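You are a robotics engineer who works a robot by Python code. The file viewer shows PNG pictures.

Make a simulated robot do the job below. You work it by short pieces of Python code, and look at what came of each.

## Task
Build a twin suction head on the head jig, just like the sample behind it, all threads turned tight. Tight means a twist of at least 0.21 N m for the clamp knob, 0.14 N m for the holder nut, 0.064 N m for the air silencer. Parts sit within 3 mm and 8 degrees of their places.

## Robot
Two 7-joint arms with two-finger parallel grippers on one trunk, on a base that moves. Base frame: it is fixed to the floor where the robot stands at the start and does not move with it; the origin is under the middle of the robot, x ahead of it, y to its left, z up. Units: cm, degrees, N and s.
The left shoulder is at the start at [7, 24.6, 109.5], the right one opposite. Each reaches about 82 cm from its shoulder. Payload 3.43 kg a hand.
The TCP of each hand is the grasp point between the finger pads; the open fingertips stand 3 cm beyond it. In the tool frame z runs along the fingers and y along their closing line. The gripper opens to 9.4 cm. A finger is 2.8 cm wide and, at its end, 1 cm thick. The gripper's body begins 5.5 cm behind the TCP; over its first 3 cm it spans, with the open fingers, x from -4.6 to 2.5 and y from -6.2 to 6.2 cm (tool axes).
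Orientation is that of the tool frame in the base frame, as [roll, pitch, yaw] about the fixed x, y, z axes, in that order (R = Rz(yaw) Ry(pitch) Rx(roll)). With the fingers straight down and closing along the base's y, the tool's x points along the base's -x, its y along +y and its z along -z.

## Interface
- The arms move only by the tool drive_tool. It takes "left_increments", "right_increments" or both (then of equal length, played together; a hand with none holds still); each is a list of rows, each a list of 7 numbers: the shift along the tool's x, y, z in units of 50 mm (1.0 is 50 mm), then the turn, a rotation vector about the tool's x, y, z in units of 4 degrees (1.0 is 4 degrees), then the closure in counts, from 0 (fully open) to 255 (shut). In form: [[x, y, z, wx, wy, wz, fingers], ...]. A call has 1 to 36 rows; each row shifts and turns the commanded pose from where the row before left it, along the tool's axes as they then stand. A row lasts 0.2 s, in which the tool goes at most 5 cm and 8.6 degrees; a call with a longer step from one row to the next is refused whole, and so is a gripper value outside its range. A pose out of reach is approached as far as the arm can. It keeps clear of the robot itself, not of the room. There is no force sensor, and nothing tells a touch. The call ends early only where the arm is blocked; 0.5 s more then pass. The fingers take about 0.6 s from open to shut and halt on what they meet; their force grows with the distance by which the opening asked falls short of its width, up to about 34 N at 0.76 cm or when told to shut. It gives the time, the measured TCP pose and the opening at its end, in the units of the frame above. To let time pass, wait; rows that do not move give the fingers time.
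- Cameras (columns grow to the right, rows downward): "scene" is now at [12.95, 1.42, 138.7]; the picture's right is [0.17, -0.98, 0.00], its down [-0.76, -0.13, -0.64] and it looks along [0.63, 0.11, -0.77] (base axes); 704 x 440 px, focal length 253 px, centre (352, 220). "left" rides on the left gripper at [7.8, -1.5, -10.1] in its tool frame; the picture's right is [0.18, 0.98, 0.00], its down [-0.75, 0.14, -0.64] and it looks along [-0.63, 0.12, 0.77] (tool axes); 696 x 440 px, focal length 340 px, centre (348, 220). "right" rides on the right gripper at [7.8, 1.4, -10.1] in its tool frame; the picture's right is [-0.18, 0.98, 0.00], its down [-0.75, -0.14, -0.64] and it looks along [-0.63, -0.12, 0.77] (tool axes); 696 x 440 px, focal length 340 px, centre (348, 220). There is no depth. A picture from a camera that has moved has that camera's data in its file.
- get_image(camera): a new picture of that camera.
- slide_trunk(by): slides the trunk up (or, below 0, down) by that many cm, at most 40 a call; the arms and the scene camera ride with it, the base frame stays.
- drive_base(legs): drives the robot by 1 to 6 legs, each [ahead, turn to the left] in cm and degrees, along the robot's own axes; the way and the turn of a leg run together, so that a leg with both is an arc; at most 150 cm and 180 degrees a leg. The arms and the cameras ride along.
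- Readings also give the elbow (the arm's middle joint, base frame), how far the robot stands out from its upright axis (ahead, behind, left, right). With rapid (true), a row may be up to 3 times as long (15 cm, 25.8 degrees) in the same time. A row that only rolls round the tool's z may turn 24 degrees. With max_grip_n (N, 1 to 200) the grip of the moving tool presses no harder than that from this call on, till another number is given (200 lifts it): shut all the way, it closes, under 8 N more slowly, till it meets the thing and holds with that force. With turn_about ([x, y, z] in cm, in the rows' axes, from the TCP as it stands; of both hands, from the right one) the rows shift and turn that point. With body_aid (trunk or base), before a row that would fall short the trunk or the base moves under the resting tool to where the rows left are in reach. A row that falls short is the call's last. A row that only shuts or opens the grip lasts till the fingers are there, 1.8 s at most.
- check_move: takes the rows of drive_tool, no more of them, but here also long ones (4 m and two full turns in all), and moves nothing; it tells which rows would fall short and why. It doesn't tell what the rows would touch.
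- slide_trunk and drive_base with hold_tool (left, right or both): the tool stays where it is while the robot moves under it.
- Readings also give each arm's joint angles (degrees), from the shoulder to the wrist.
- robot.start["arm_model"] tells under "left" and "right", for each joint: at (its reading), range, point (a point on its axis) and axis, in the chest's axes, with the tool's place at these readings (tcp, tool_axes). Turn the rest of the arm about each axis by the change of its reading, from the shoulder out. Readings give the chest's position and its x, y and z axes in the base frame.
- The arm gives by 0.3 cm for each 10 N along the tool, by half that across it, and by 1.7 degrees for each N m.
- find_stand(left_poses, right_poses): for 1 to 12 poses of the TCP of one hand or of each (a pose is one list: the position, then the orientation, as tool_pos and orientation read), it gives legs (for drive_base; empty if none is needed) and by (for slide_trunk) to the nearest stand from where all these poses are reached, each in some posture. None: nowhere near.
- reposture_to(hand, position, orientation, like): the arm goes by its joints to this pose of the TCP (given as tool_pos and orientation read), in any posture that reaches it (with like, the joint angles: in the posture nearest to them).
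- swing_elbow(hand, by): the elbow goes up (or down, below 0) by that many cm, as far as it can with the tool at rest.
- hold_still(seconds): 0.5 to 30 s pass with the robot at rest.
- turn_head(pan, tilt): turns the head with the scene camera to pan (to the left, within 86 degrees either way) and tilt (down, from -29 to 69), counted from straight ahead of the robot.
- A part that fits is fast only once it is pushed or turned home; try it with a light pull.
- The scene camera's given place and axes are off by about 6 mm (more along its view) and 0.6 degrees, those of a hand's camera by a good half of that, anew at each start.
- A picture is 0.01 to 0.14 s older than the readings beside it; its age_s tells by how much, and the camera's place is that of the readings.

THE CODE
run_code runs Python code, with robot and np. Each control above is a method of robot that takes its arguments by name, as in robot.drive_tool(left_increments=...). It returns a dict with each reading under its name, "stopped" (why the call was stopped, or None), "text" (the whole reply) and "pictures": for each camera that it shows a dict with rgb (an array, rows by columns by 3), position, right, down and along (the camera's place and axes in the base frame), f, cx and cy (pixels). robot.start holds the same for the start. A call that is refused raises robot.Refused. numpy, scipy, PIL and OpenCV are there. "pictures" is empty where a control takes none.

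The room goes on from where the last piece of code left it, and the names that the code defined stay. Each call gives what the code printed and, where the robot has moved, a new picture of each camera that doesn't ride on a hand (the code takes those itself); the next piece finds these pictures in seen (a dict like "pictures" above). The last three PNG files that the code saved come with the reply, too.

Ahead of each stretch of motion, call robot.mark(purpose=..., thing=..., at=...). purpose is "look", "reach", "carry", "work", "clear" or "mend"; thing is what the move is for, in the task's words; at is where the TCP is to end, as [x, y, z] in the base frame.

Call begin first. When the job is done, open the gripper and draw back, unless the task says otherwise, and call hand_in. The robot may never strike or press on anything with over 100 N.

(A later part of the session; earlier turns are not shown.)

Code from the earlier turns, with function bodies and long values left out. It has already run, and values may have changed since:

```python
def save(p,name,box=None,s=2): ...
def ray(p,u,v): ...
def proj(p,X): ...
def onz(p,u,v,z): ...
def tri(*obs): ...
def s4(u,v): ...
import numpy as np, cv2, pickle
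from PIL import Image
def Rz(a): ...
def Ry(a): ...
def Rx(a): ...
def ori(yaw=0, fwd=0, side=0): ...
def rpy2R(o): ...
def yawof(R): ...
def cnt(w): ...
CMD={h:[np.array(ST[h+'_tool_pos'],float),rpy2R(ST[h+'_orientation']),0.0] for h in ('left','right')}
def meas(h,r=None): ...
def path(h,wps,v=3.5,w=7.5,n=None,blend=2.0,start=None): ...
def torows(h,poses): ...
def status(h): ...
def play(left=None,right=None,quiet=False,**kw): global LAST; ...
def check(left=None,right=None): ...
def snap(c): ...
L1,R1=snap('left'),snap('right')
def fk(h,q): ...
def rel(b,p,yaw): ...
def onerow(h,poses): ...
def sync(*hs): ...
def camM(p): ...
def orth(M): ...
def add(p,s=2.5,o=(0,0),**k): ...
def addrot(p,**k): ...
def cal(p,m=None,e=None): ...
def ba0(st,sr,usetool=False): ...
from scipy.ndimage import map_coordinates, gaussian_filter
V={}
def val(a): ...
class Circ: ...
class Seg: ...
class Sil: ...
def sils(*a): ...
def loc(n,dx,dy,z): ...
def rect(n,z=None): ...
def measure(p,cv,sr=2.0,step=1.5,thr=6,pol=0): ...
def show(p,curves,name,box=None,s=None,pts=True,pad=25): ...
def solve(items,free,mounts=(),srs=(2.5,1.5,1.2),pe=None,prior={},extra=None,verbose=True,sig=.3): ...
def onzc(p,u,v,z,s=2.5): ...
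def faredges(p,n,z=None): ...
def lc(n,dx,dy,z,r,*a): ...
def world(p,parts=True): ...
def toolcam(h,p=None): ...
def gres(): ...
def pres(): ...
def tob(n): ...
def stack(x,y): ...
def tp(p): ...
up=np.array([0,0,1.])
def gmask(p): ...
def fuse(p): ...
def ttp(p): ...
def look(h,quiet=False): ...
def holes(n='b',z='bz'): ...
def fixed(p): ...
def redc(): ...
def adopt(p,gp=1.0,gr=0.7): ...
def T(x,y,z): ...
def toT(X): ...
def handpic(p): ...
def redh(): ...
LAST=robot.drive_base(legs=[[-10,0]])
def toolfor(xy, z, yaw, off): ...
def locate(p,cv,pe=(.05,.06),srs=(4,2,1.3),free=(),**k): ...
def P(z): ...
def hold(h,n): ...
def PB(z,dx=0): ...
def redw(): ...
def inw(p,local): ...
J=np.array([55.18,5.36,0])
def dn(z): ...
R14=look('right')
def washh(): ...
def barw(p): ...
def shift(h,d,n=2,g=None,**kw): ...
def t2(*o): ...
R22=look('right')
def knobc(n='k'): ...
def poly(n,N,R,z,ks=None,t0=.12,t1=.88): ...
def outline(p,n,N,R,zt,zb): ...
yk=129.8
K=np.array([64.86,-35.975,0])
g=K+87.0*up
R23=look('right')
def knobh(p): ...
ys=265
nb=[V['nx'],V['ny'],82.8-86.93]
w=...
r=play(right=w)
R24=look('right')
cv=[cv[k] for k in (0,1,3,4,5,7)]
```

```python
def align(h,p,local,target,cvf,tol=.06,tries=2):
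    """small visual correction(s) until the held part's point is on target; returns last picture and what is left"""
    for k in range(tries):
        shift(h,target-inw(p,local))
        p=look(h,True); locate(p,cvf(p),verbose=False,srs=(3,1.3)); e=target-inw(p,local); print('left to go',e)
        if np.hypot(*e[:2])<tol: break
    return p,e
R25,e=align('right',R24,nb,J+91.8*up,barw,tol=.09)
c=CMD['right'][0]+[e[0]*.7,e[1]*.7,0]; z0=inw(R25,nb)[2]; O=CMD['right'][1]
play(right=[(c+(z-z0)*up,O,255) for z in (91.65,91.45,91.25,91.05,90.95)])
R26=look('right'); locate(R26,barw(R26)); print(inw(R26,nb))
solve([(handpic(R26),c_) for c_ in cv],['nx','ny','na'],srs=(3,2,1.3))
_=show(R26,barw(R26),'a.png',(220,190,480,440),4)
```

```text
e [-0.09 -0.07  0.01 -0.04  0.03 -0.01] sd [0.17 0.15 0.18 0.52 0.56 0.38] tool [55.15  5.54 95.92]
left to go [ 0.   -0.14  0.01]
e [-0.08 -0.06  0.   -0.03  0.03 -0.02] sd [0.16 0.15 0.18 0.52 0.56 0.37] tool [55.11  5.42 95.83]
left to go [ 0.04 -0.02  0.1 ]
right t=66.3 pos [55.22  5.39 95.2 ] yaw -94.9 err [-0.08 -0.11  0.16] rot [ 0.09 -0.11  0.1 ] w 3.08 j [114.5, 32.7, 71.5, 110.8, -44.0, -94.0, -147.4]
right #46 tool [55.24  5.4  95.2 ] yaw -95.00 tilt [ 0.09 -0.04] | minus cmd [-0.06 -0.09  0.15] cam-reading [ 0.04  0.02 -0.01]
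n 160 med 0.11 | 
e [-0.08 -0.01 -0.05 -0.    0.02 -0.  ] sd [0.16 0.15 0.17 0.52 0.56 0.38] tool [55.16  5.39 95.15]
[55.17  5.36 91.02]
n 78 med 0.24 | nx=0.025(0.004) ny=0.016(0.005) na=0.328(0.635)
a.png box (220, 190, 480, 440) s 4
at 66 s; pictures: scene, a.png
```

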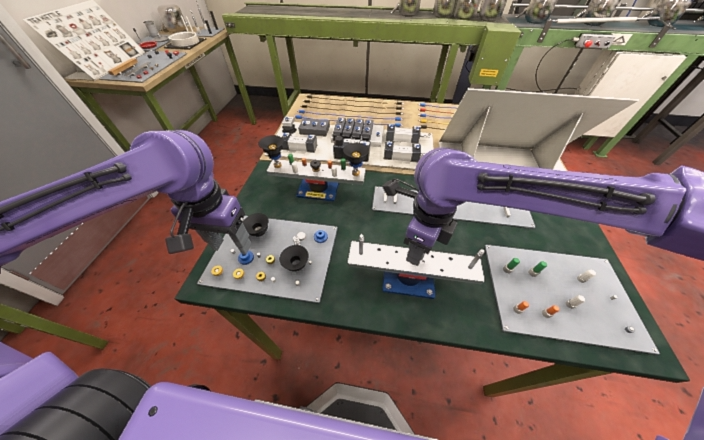

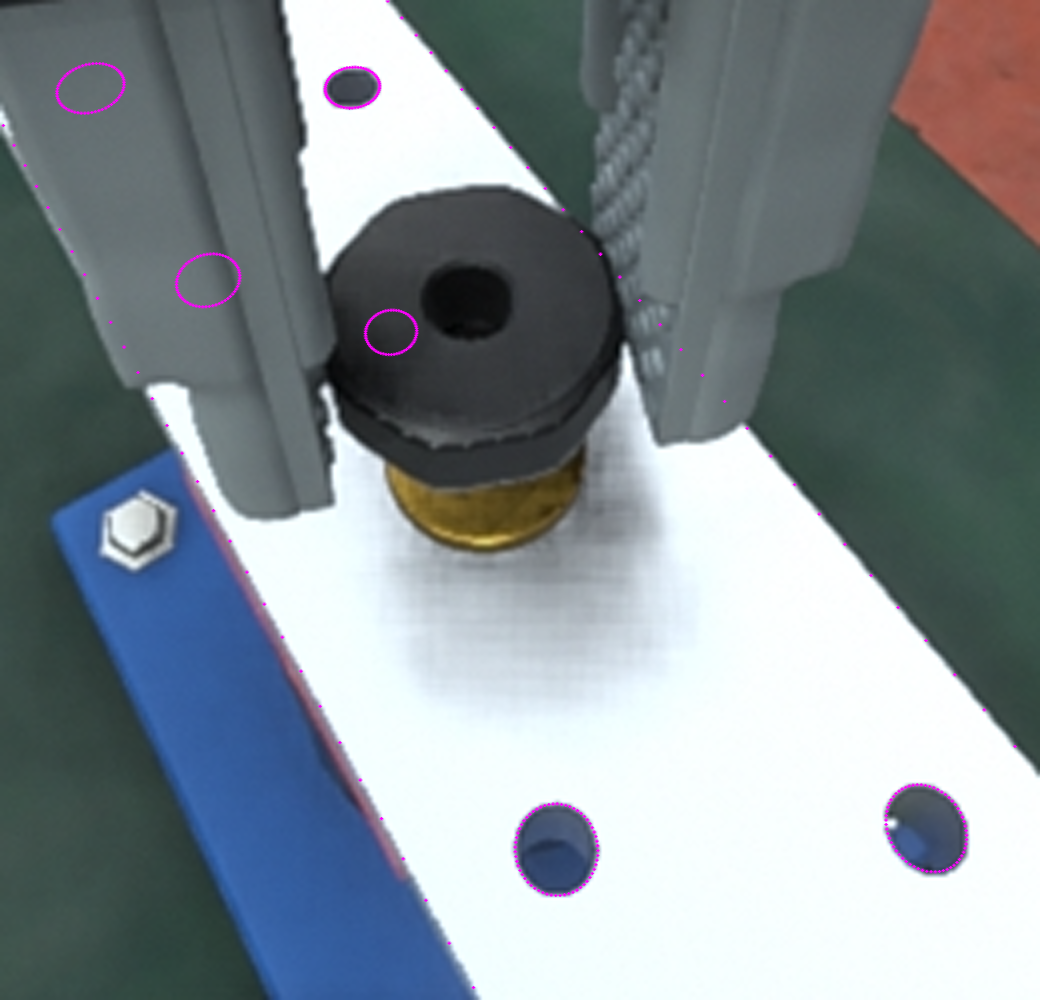

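```python
play(right=[(c+(z-z0)*up,O,255) for z in (90.8,90.6,90.45)])
R27=look('right'); locate(R27,barw(R27)); print(inw(R27,nb))
solve([(handpic(R27),c_) for c_ in cv],['nx','ny','na'],srs=(3,2,1.3))
```

```text
right t=67.0 pos [55.11  5.57 94.8 ] yaw -94.9 err [-0.19  0.07  0.26] rot [ 0.09 -0.11  0.1 ] w 3.08 j [114.2, 32.6, 71.3, 110.9, -44.6, -93.6, -147.5]
right #47 tool [55.12  5.5  94.8 ] yaw -94.95 tilt [ 0.1  -0.06] | minus cmd [-0.17  0.    0.25] cam-reading [ 0.03 -0.15 -0.  ]
n 159 med 0.11 | 
e [ 0.   -0.05  0.   -0.03 -0.01 -0.02] sd [0.16 0.14 0.16 0.52 0.56 0.38] tool [55.12  5.44 94.81]
[55.14  5.41 90.68]
n 80 med 0.25 | nx=-0.015(0.004) ny=0.022(0.005) na=0.157(0.609)
at 67 s; pictures: scene
```

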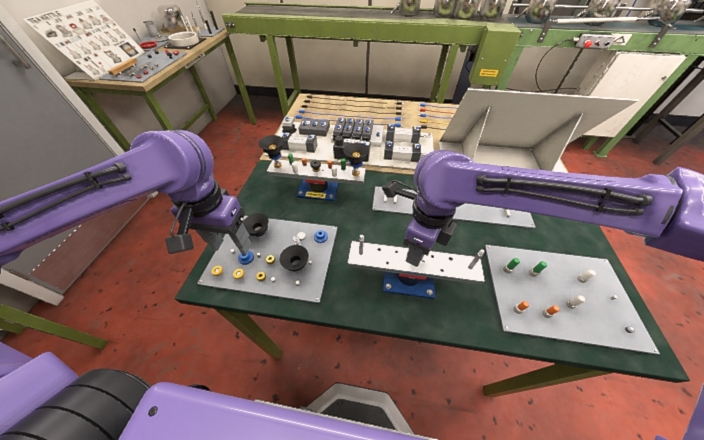

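```python
def roll(h,ang,dz=0,g=None,rate=22.5,ease=True):
    """poses of a turn about the tool's axis; ang>0 is clockwise from above"""
    p,R,g0=CMD[h]; n=int(np.ceil(abs(ang)/rate-1e-9))+(1 if ease and abs(ang)>45 else 0); s=np.ones(n)
    if ease and abs(ang)>45: s[0]=s[-1]=.5
    t=np.cumsum(s)/s.sum()
    return [(p+dz*k*up,R@Rz(ang*k),g0 if g is None else g) for k in t]
robot.mark(purpose='work',thing='clamp knob',at=T(0,0,94.6).tolist())
try:
    r=play(right=roll('right',315,-.15))
except robot.Refused as ex: print('refused',ex)
R28=look('right'); locate(R28,barw(R28)); print(inw(R28,nb))
solve([(handpic(R28),c_) for c_ in cv],['nx','ny','na'],srs=(3,2,1.3))
print(LAST['text'])
_=show(R28,barw(R28),'a.png',(220,190,480,440),4)
```

```text
right t=70.5 pos [55.1   5.47 94.64] yaw -49.8 err [-0.2  -0.03  0.25] rot [ 0.19 -0.23  0.2 ] w 3.08 j [157.8, -9.0, 24.3, 111.0, 12.2, -52.3, 106.9]
right #48 tool [55.18  5.44 94.61] yaw -49.81 tilt [ 0.21 -0.11] | minus cmd [-0.12 -0.06  0.21] cam-reading [ 0.16 -0.06 -0.07]
n 140 med 0.12 | 
e [-0.08 -0.02  0.06 -0.02  0.03 -0.02] sd [0.15 0.15 0.16 0.51 0.56 0.37] tool [55.09  5.41 94.67]
[55.13  5.41 90.54]
n 78 med 0.24 | nx=-0.005(0.004) ny=0.024(0.005) na=-0.378(0.601)
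time_s: 70.5
left_tool_pos: [38.36, 40.04, 98.16]
left_orientation: [179.9, 0.3, -162.7]
left_gripper_width: 5.05
left_joint angles: [145.0, 82.9, 47.5, 131.8, -38.5, -116.9, 87.4]
left_elbow: [8.25, 54.76, 113.39]
right_tool_pos: [55.1, 5.47, 94.64]
right_orientation: [179.7, 0.0, 130.2]
right_gripper_width: 3.08
right_joint angles: [157.8, -9.0, 24.3, 111.0, 12.2, -52.3, 106.9]
right_elbow: [36.88, -12.56, 134.85]
right joints allow a turn about the tool's z of: [40.0, -360.0]
trunk travel left (down, up): [-67.8, 16.2]
robot x, y, heading: [11.58, 0.32, 16.2]
stands out: [49.1, 27.2, 60.2, 30.9]
chest position: [11.66, 0.2, 109.83]
chest axes: [[0.9601, 0.2797, 0.0009], [-0.2797, 0.9601, -0.0008], [-0.0011, 0.0005, 1.0]]
head pan, tilt: [10.0, 50.2]
a.png box (220, 190, 480, 440) s 4
at 71 s; pictures: scene, a.png
```

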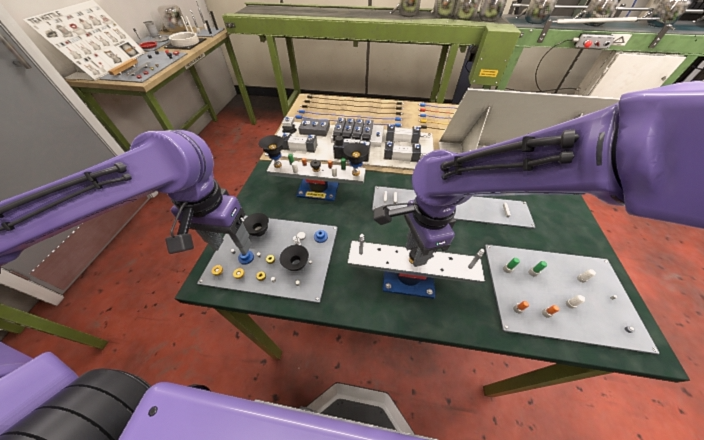

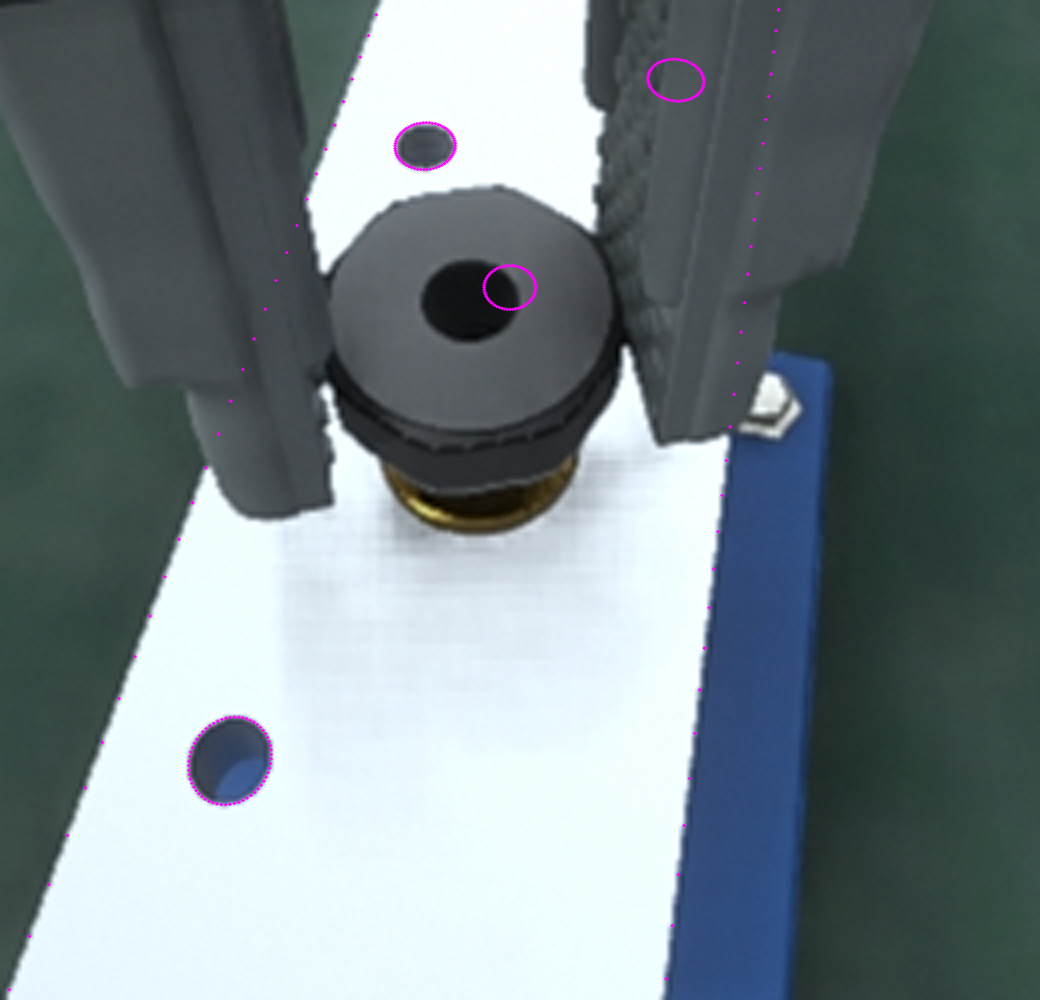

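```python
def seq(h,*makers):
    keep=list(CMD[h]); out=[]
    for m in makers:
        w=m(); out+=w; CMD[h]=list(w[-1])
    CMD[h]=keep; return out
def grip(h,g,d=(0,0,0)): return [(CMD[h][0]+np.array(d,float),CMD[h][1],g)]
def stroke(h,back,fwd,dz,wopen,F,d=(0,0,0)):
    w=seq(h,lambda:grip(h,cnt(wopen)),lambda:[(p+np.array(d)*(i+1)/len(r),R,g) for r in [roll(h,-back)] for i,(p,R,g) in enumerate(r)],lambda:hold(h,1),lambda:grip(h,255),lambda:roll(h,fwd,dz))
    return play(**{h:w},max_grip_n=F)
def knobz(p):
    V.update(kx=J[0],ky=J[1]); V['ka']=yawof(ttp(p)[1]); V.setdefault('kh',92.9)
    t=ttp(p)[0]
    def oc(): 
        o=outline(p,'k',8,'kR',lambda:V['kh']-.15,lambda:V['kh']-1.08); return [o[k] for k in (0,1,3,4,5,7)]
    solve([(p,c) for c in oc()],['kh','ka'],srs=(4,2,1.3),verbose=False); print('knob top',round(V['kh'],3),'turn in grip',round((V['ka']-yawof(ttp(p)[1])+22.5)%45-22.5,1),'tool z',t[2].round(2)); return oc()
V['kh']=92.85; knobz(R27); knobz(R28)
stroke('right',315,315,-.13,4.1,14,d=(0,0,.12))
R29=look('right'); locate(R29,barw(R29)); oc=knobz(R29)
_=show(R29,oc,'a.png',(270,210,420,340),6)
```

```text
knob top 92.791 turn in grip -4.5 tool z 94.81
knob top 92.659 turn in grip -1.7 tool z 94.67
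right t=79.0 pos [55.16  5.48 94.47] yaw -50.0 err [-0.14 -0.02  0.09] rot [ 0.28 -0.02 -0.  ] w 3.08 j [157.4, -8.4, 24.5, 111.1, 11.2, -52.2, 107.7]
right #49 tool [55.23  5.4  94.44] yaw -50.02 tilt [0.25 0.03] | minus cmd [-0.07 -0.1   0.06] cam-reading [ 0.14 -0.17 -0.06]
n 140 med 0.11 | 
e [-0.07 -0.06  0.06 -0.04  0.02  0.03] sd [0.15 0.15 0.16 0.51 0.56 0.37] tool [55.17  5.33 94.51]
knob top 92.548 turn in grip -2.5 tool z 94.51
a.png box (270, 210, 420, 340) s 6
at 79 s; pictures: scene, a.png
```

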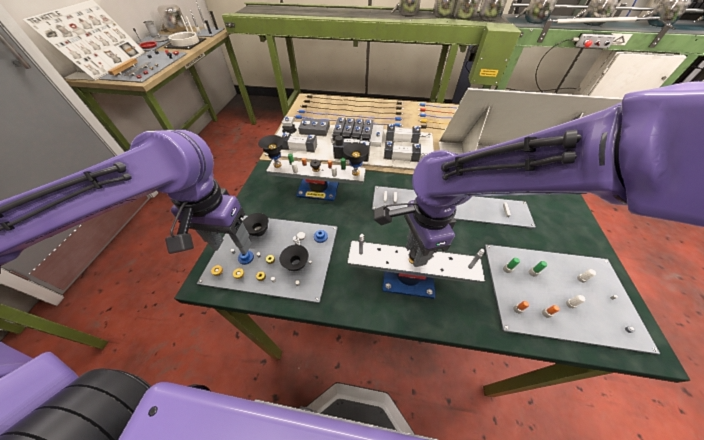

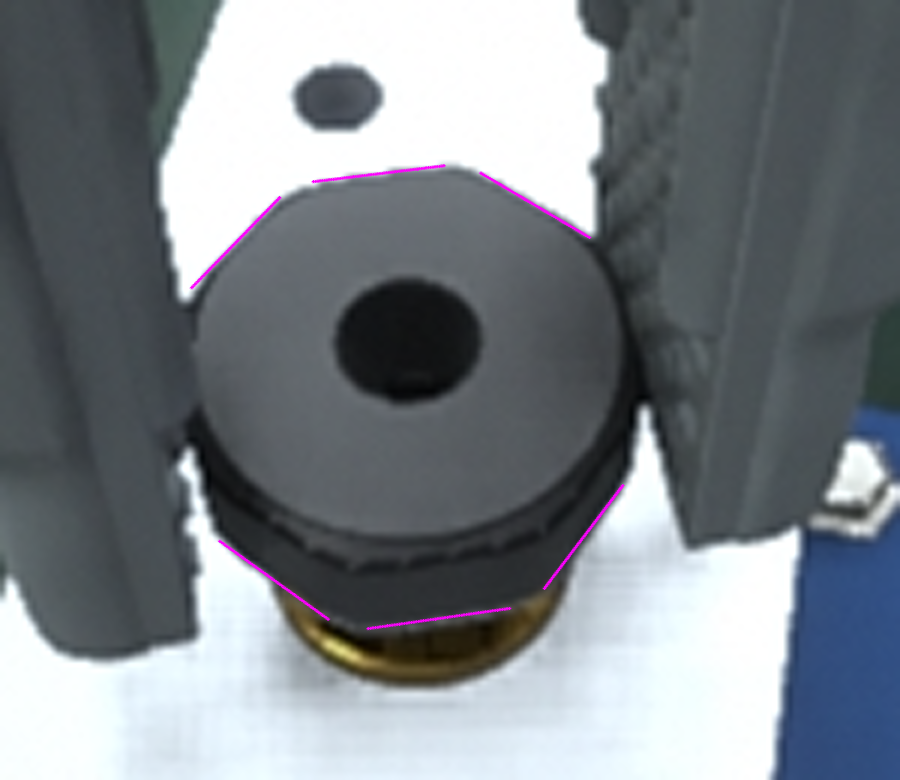

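```python
stroke('right',315,315,-.11,4.1,14)
R30=look('right'); locate(R30,barw(R30)); oc=knobz(R30)
_=show(R30,oc,'a.png',(270,210,420,340),6)
```

```text
right t=87.2 pos [55.14  5.4  94.41] yaw -50.0 err [-0.16 -0.1   0.14] rot [ 0.28 -0.02 -0.  ] w 3.08 j [157.2, -8.5, 24.5, 111.0, 11.0, -52.1, 107.6]
right #50 tool [55.21  5.37 94.36] yaw -49.98 tilt [0.25 0.04] | minus cmd [-0.08 -0.13  0.09] cam-reading [ 0.15 -0.07 -0.1 ]
n 140 med 0.10 | 
e [-0.05 -0.04  0.02 -0.02  0.02  0.05] sd [0.15 0.15 0.16 0.51 0.56 0.37] tool [55.16  5.32 94.38]
knob top 92.459 turn in grip -0.5 tool z 94.38
a.png box (270, 210, 420, 340) s 6
at 87 s; pictures: scene, a.png
```

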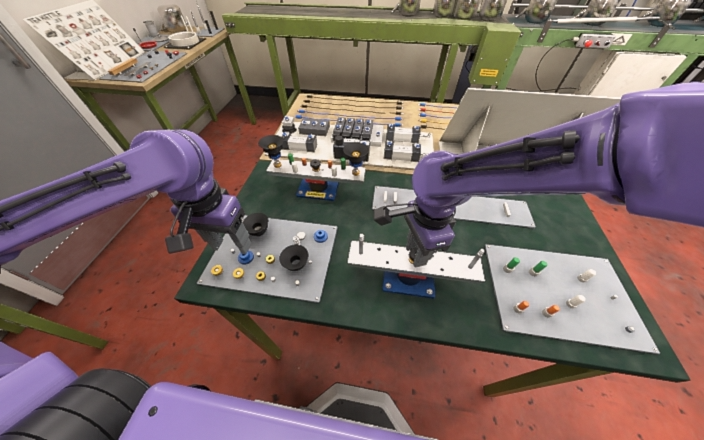

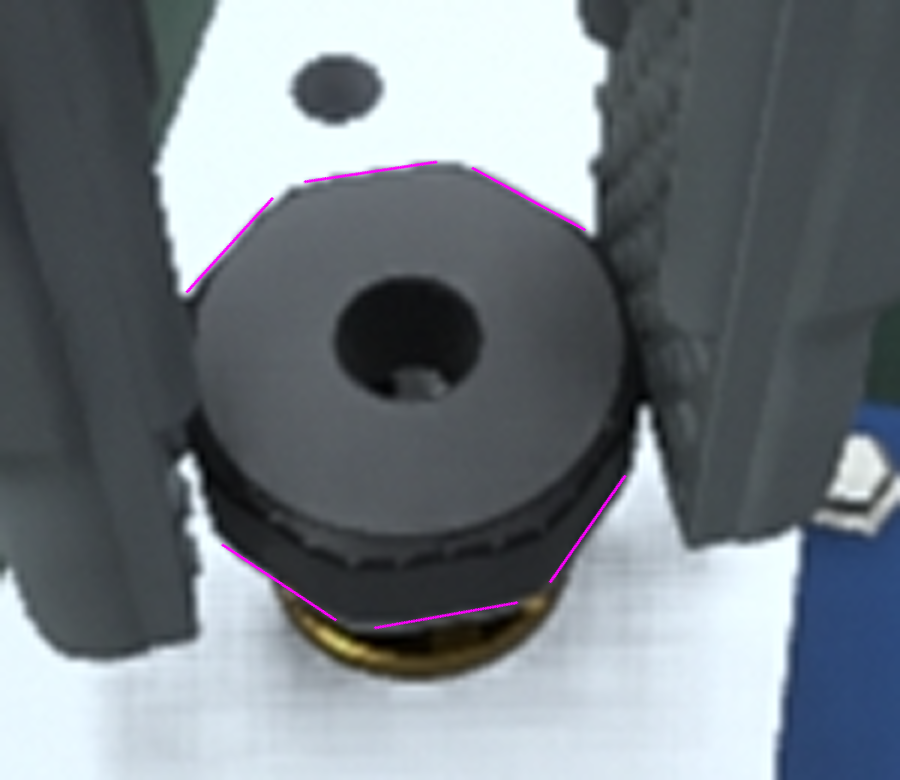

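```python
def lag(h): return (yawof(meas(h)[1])-yawof(CMD[h][1])+180)%360-180
def tighten(h,back,segs,pitch,wopen,F,w0,lim=.55):
    for i,a in enumerate(segs):
        if i==0 and back: stroke(h,back,a,-pitch*a/360,wopen,F)
        else: play(**{h:roll(h,a,-pitch*a/360)},max_grip_n=F)
        print('   lag',round(lag(h),2),'width',LAST[h+'_gripper_width'])
        if lag(h)>lim or LAST[h+'_gripper_width']>w0+.05: return True
    return False
done=tighten('right',315,(135,90,90),.125,4.1,14,3.08)
R31=look('right'); locate(R31,barw(R31)); oc=knobz(R31)
_=show(R31,oc,'a.png',(270,210,420,340),6)
```

```text
right t=94.0 pos [55.1   5.44 94.23] yaw 130.1 err [-0.2  -0.06  0.  ] rot [0.22 0.05 0.1 ] w 3.08 j [129.2, 25.8, 55.1, 111.1, -38.4, -77.5, -24.3]
   lag 0.1 width 3.08
right t=95.6 pos [55.14  5.43 94.19] yaw 40.0 err [-0.16 -0.07 -0.01] rot [ 0.23  0.19 -0.  ] w 3.07 j [144.8, 11.4, 38.1, 110.9, -21.2, -60.6, 46.1]
   lag 0.0 width 3.07
right t=97.1 pos [55.29  5.38 94.08] yaw -49.6 err [-0.01 -0.12 -0.08] rot [0.23 0.19 0.4 ] w 3.09 j [156.8, -8.2, 24.6, 111.2, 10.4, -51.8, 107.6]
   lag 0.4 width 3.09
right #51 tool [55.34  5.4  94.13] yaw -49.61 tilt [0.25 0.16] | minus cmd [ 0.04 -0.09 -0.03] cam-reading [0.09 0.05 0.11]
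n 138 med 0.12 | 
e [-0.17 -0.07  0.08 -0.04  0.05  0.03] sd [0.15 0.15 0.16 0.51 0.56 0.38] tool [55.17  5.33 94.21]
knob top 92.348 turn in grip -0.3 tool z 94.21
a.png box (270, 210, 420, 340) s 6
at 97 s; pictures: scene, a.png
```

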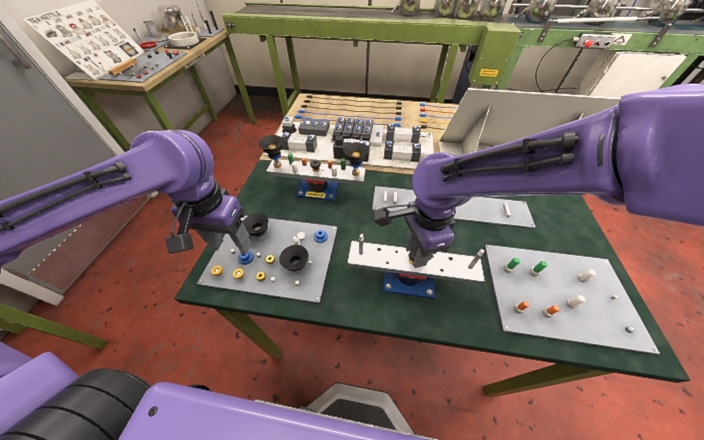

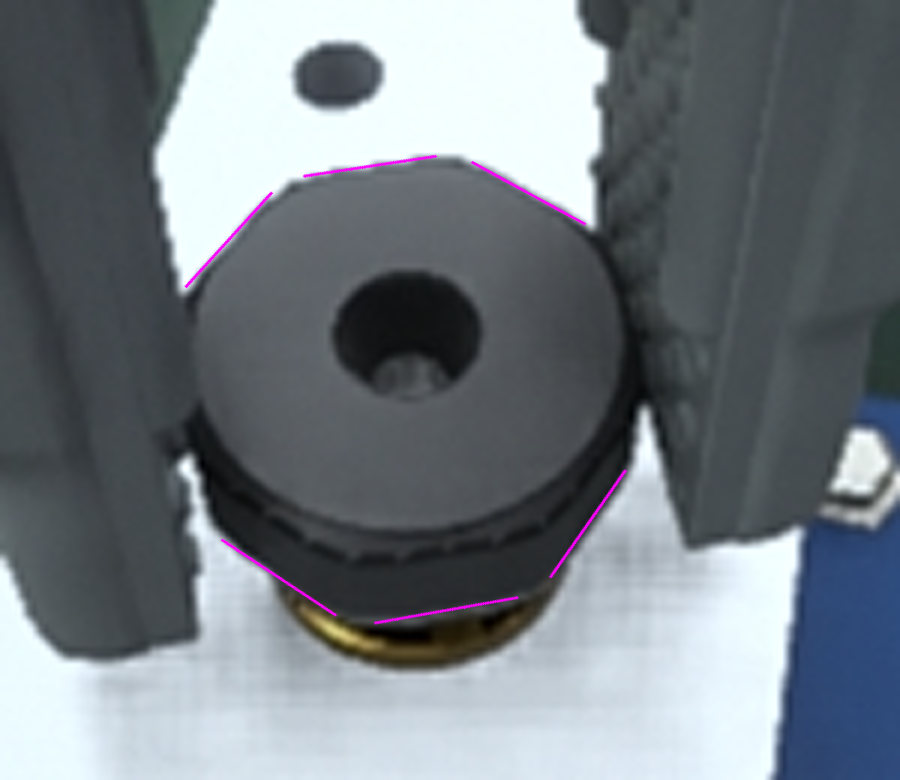

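```python
play(right=roll('right',20,0,rate=7)); print(lag('right'))
R32=look('right'); locate(R32,barw(R32)); oc=knobz(R32)
_=show(R32,oc,'a.png',(270,210,420,340),6)
```

```text
right t=98.2 pos [55.19  5.48 94.17] yaw -69.9 err [-0.11 -0.02  0.01] rot [-0.09 -0.03  0.1 ] w 3.09 j [157.5, -9.8, 23.9, 111.1, 12.7, -51.9, 125.9]
0.09999999999993747
right #52 tool [55.29  5.38 94.17] yaw -69.78 tilt [-0.11 -0.05] | minus cmd [-0.01 -0.11  0.01] cam-reading [ 0.2  -0.2   0.01]
n 155 med 0.15 | 
e [-0.12 -0.14  0.04 -0.01  0.06  0.11] sd [0.15 0.12 0.14 0.5  0.55 0.33] tool [55.18  5.25 94.21]
knob top 92.324 turn in grip 0.7 tool z 94.21
a.png box (270, 210, 420, 340) s 6
at 98 s; pictures: scene, a.png
```

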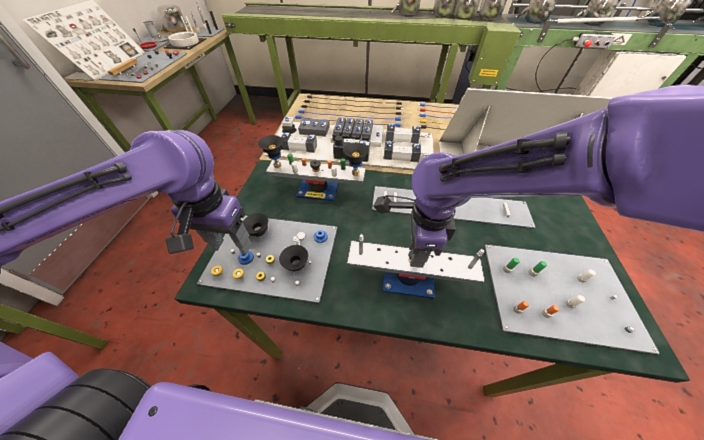

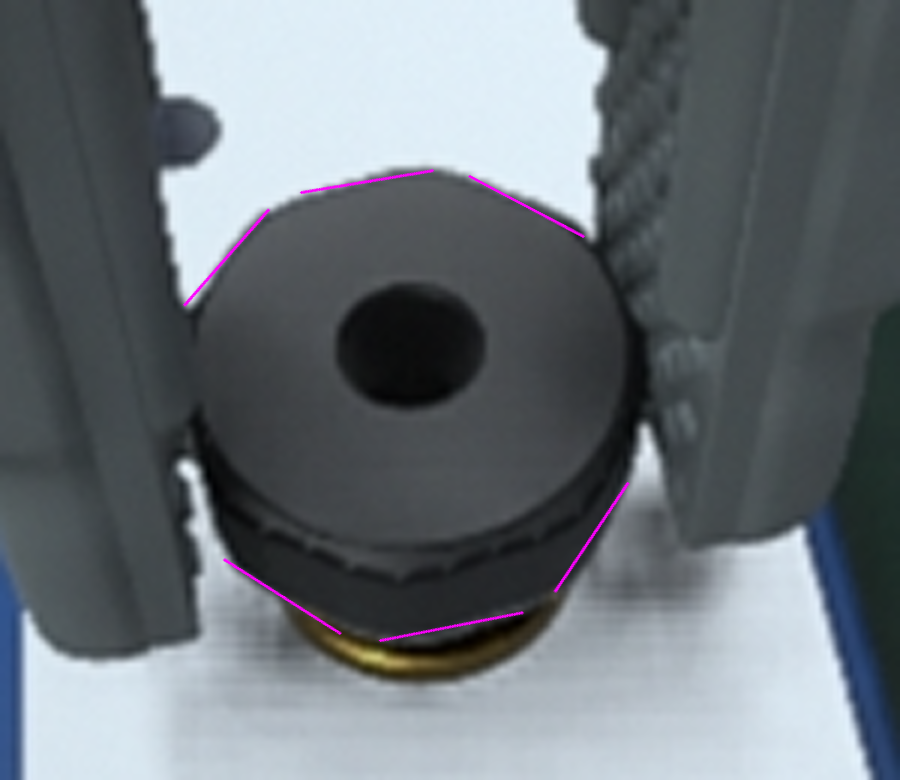

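```python
def topview(p,cx,cy,z,half=2.2,s=130,yaw=None):
    c=cal(p); yaw=yawof(ttp(p)[1]) if yaw is None else yaw; n=int(2*half*s)
    u,v=np.meshgrid(np.linspace(-half,half,n),np.linspace(-half,half,n)); Q=Rz(yaw)
    Xw=np.array([cx,cy,z])-v[...,None]*Q[:,0]-u[...,None]*Q[:,1]; uv=proj(c,Xw)-.5
    return cv2.remap(p['rgb'],uv[...,0].astype(np.float32),uv[...,1].astype(np.float32),cv2.INTER_CUBIC)
def gam(im,g=.6): return (255*(im/255.)**g).astype(np.uint8)
ims=[gam(topview(p,J[0],J[1],z)) for p,z in ((R28,92.55),(R29,92.42),(R30,92.32),(R31,92.22),(R32,92.2))]+[gam(topview(R23,*inw(R23,[.037,.02,-2.0])))]
Image.fromarray(np.vstack([np.hstack(ims[:3]),np.hstack(ims[3:])])).save('a.png')
```

```text
at 98 s; pictures: a.png
```

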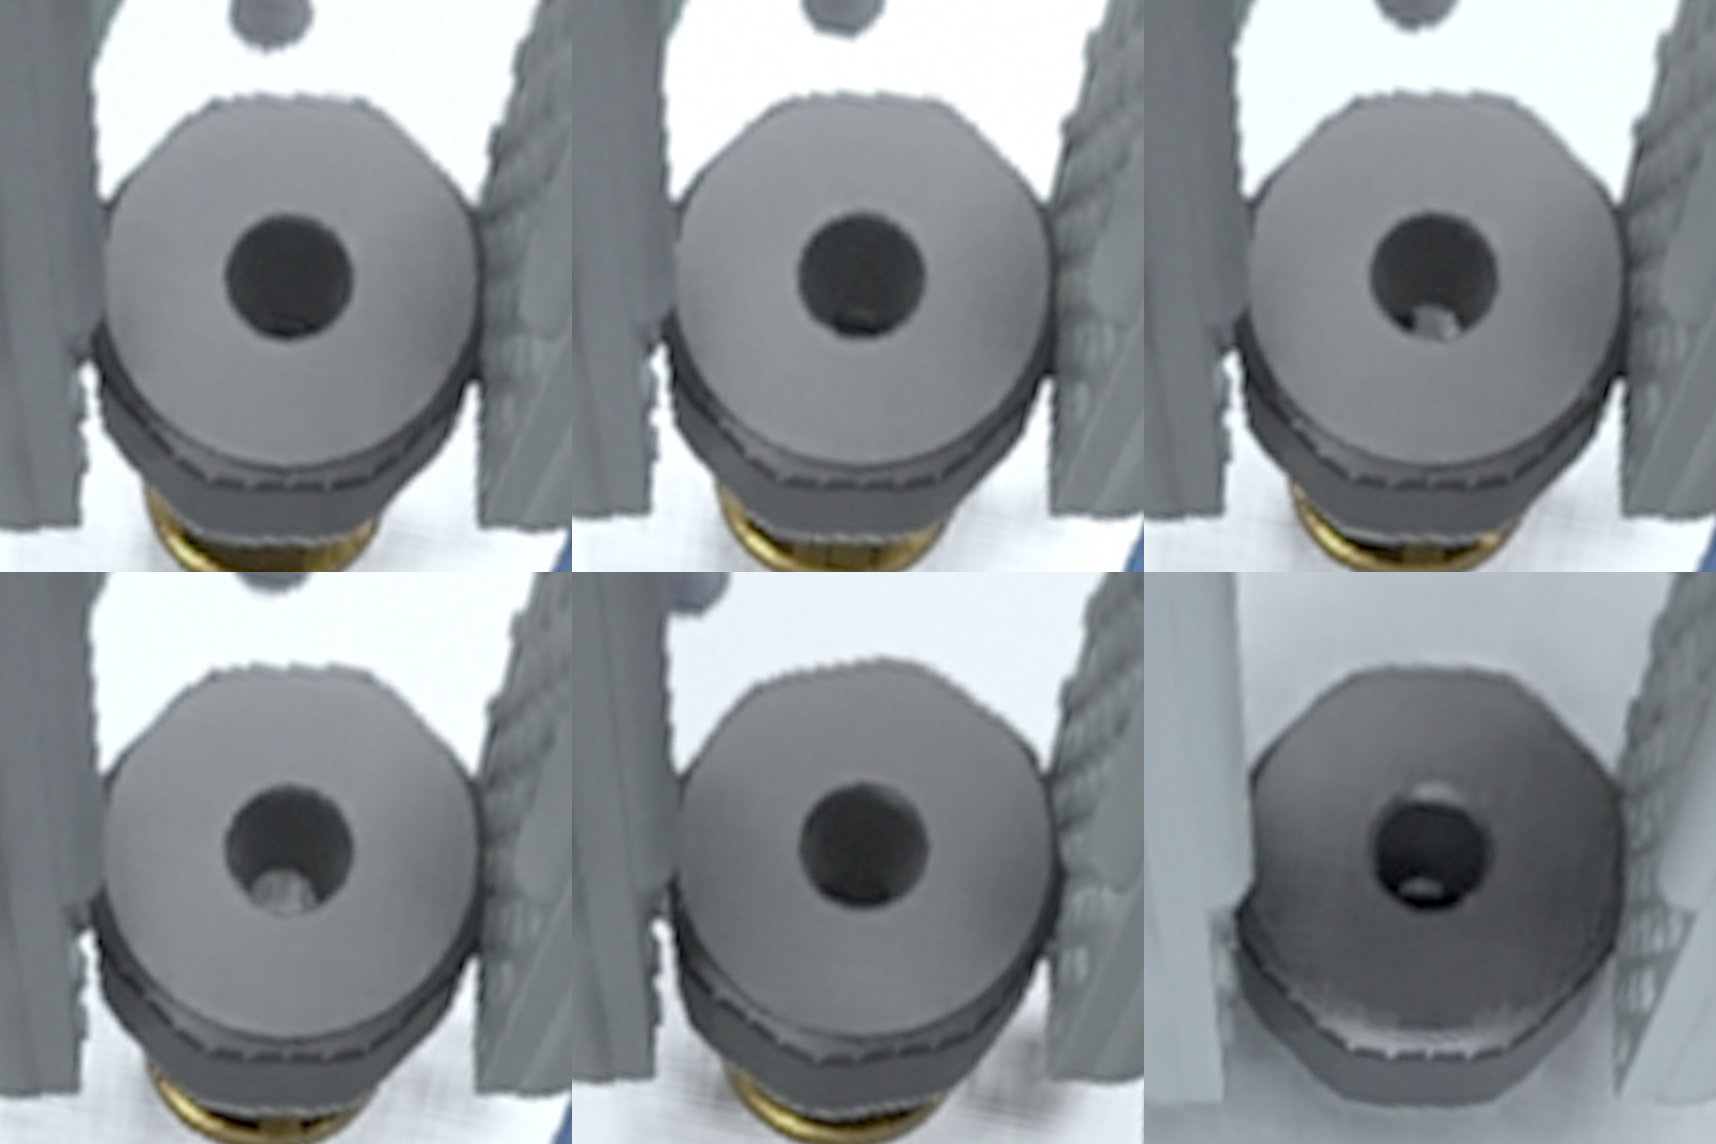

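```python
def polyang(p,cx,cy,z,N=8,r0=1.25,r1=1.85,span=58):
    """angle (world, mod 360/N) of the flats, from the far outline"""
    c=cal(p); a0=np.degrees(np.arctan2(cy-c['position'][1],cx-c['position'][0])); A=a0+np.linspace(-span,span,117); rr=np.linspace(r0,r1,61)
    Xw=np.stack([cx+np.outer(np.cos(np.radians(A)),rr),cy+np.outer(np.sin(np.radians(A)),rr),np.full((117,61),z)],-1); uv=proj(c,Xw)-.5
    g=map_coordinates(p['rgb'].mean(2),[uv[...,1],uv[...,0]],order=3); d=gaussian_filter(np.gradient(g,axis=1),(0,2)); R=rr[d.argmax(1)]; ok=d.max(1)>.4*np.median(d.max(1))
    best=[]
    for ph in np.arange(0,360/N,.25):
        m=1/np.cos(np.radians((A-ph+180/N)%(360/N)-180/N)); M=np.stack([m,np.cos(np.radians(A)),np.sin(np.radians(A))],1)[ok]
        M=np.c_[M[:,0]-1,np.ones(ok.sum()),M[:,1:]]; y=R[ok]-M[:,0]*1.5
        co=np.linalg.lstsq(M[:,1:],y,rcond=None)[0]; best.append((np.abs(M[:,1:]@co-y).mean(),ph))
    return min(best)[1]
for p,z in ((R30,92.32),(R31,92.22),(R32,92.2)): a=polyang(p,J[0],J[1],z,span=45); print(a,(a-yawof(ttp(p)[1])+22.5)%45-22.5)
w=seq('right',lambda:hold('right',2),lambda:roll('right',18,0,rate=6)); check(right=w)
play(right=w,max_grip_n=200); print(lag('right'))
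R33=look('right'); locate(R33,barw(R33)); a=polyang(R33,J[0],J[1],92.2,span=45); print(a,(a-yawof(ttp(R33)[1])+22.5)%45-22.5, 'seen yaw lag',yawof(ttp(R33)[1])-yawof(CMD['right'][1]))
Image.fromarray(np.hstack([gam(topview(p,J[0],J[1],92.2,yaw=-70)) for p in (R31,R32,R33)])).save('a.png')
```

```text
38.75 -1.3181294333819267
39.25 -1.1732088395778533
28.5 8.170231476810343
every row is in reach
right t=99.7 pos [55.16  5.52 94.18] yaw -86.9 err [-0.14  0.02  0.02] rot [-0.21  0.19  1.1 ] w 3.04 j [158.0, -11.3, 23.1, 110.9, 15.5, -52.3, 141.4]
1.099650933440671
right #53 tool [55.22  5.42 94.18] yaw -86.92 tilt [-0.16  0.25] | minus cmd [-0.08 -0.08  0.02] cam-reading [ 0.11 -0.21  0.  ]
n 153 med 0.12 | 
e [-0.08 -0.12  0.01 -0.04  0.03  0.03] sd [0.15 0.13 0.15 0.51 0.57 0.37] tool [55.14  5.29 94.2 ]
13.0 9.891635296795712 seen yaw lag 1.108364703204245
at 100 s; pictures: scene, a.png
```

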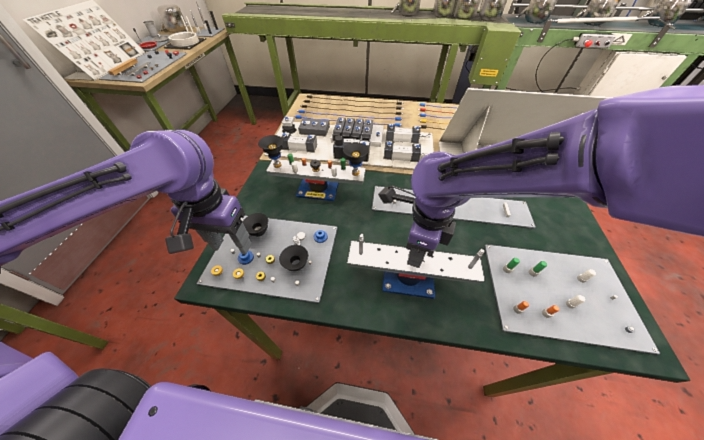

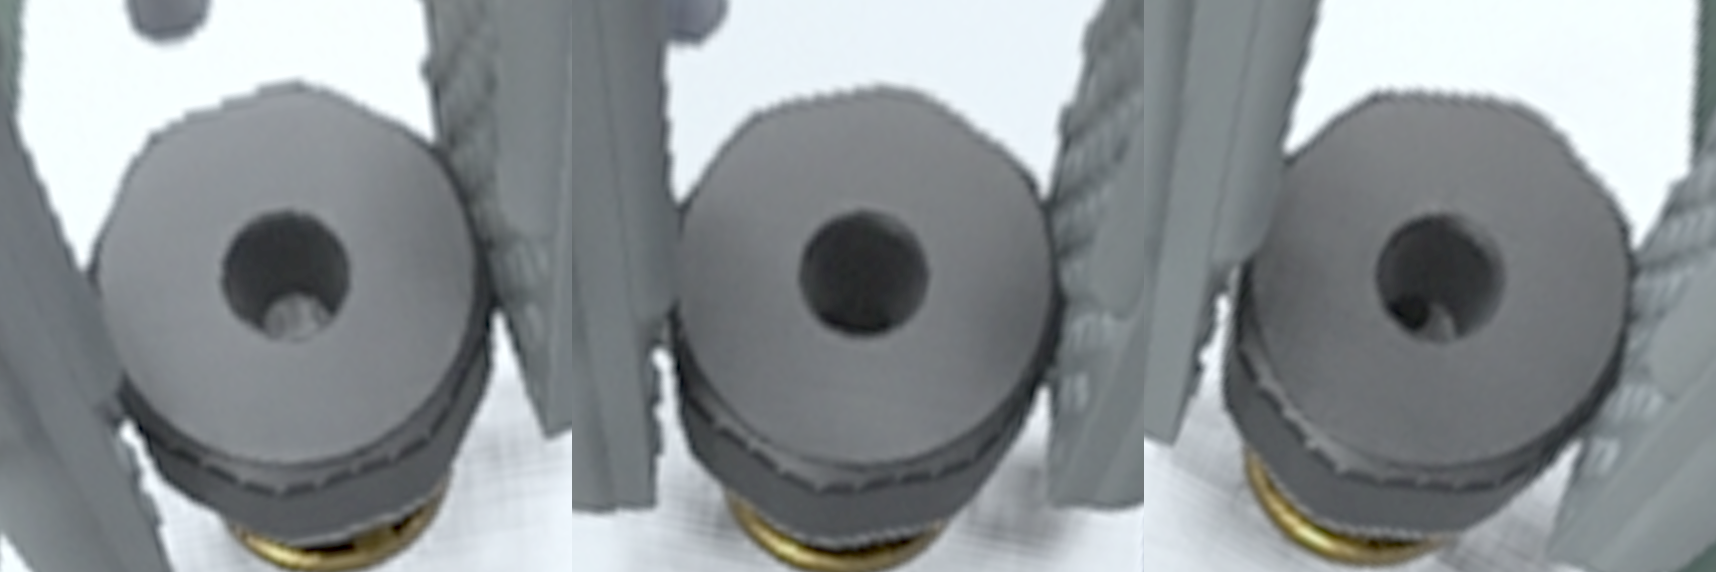

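```python
def plug(n,x,y,base=True):
    out=sils(x,y,lambda:V[n+'0']+.3,lambda:V[n+'0']+V[n+'h']-.6,n+'R')+[Circ(x,y,lambda:V[n+'0']+V[n+'h'],n+'t',120,240)]
    return out+([Circ(x,y,n+'0',n+'R',-70,70)] if base else [])
V.update(W0=89.83,Wh=2.9,WR=.8,Wt=.55,O0=89.83,Oh=2.2,OR=.62,Ot=.4,G0=89.83,Gh=3.2,GR=.72,Gt=.5)
ims=[]
for n,dx,dy in (('W',-1.6,5.9),('O',1.6,4.0),('G',1.6,8.0)):
    its=[]
    for s in (1,-1):
        q=loc('s',dx,s*dy,0)(); its+=[(L1,c) for c in plug(n,q[0],q[1],not(n=='G'))]
    solve(its,[n+'h',n+'R',n+'t'],srs=(3,2,1.3),prior={n+'t':(V[n+'t'],.03)}); ims+=[c for p,c in its]
show(L1,ims,'a.png',(230,275,520,420),6)
_=show(R22,[],'b.png',(300,100,696,330),4.5)
```

```text
n 125 med 0.21 | Wh=2.829(0.019) WR=0.783(0.004) Wt=0.562(0.027)
n 91 med 0.17 | Oh=2.375(0.019) OR=0.681(0.005) Ot=0.416(0.027)
n 88 med 0.19 | Gh=3.369(0.019) GR=0.789(0.005) Gt=0.495(0.028)
a.png box (230, 275, 520, 420) s 6
b.png box (300, 100, 696, 330) s 4.5
at 100 s; pictures: a.png, b.png
```

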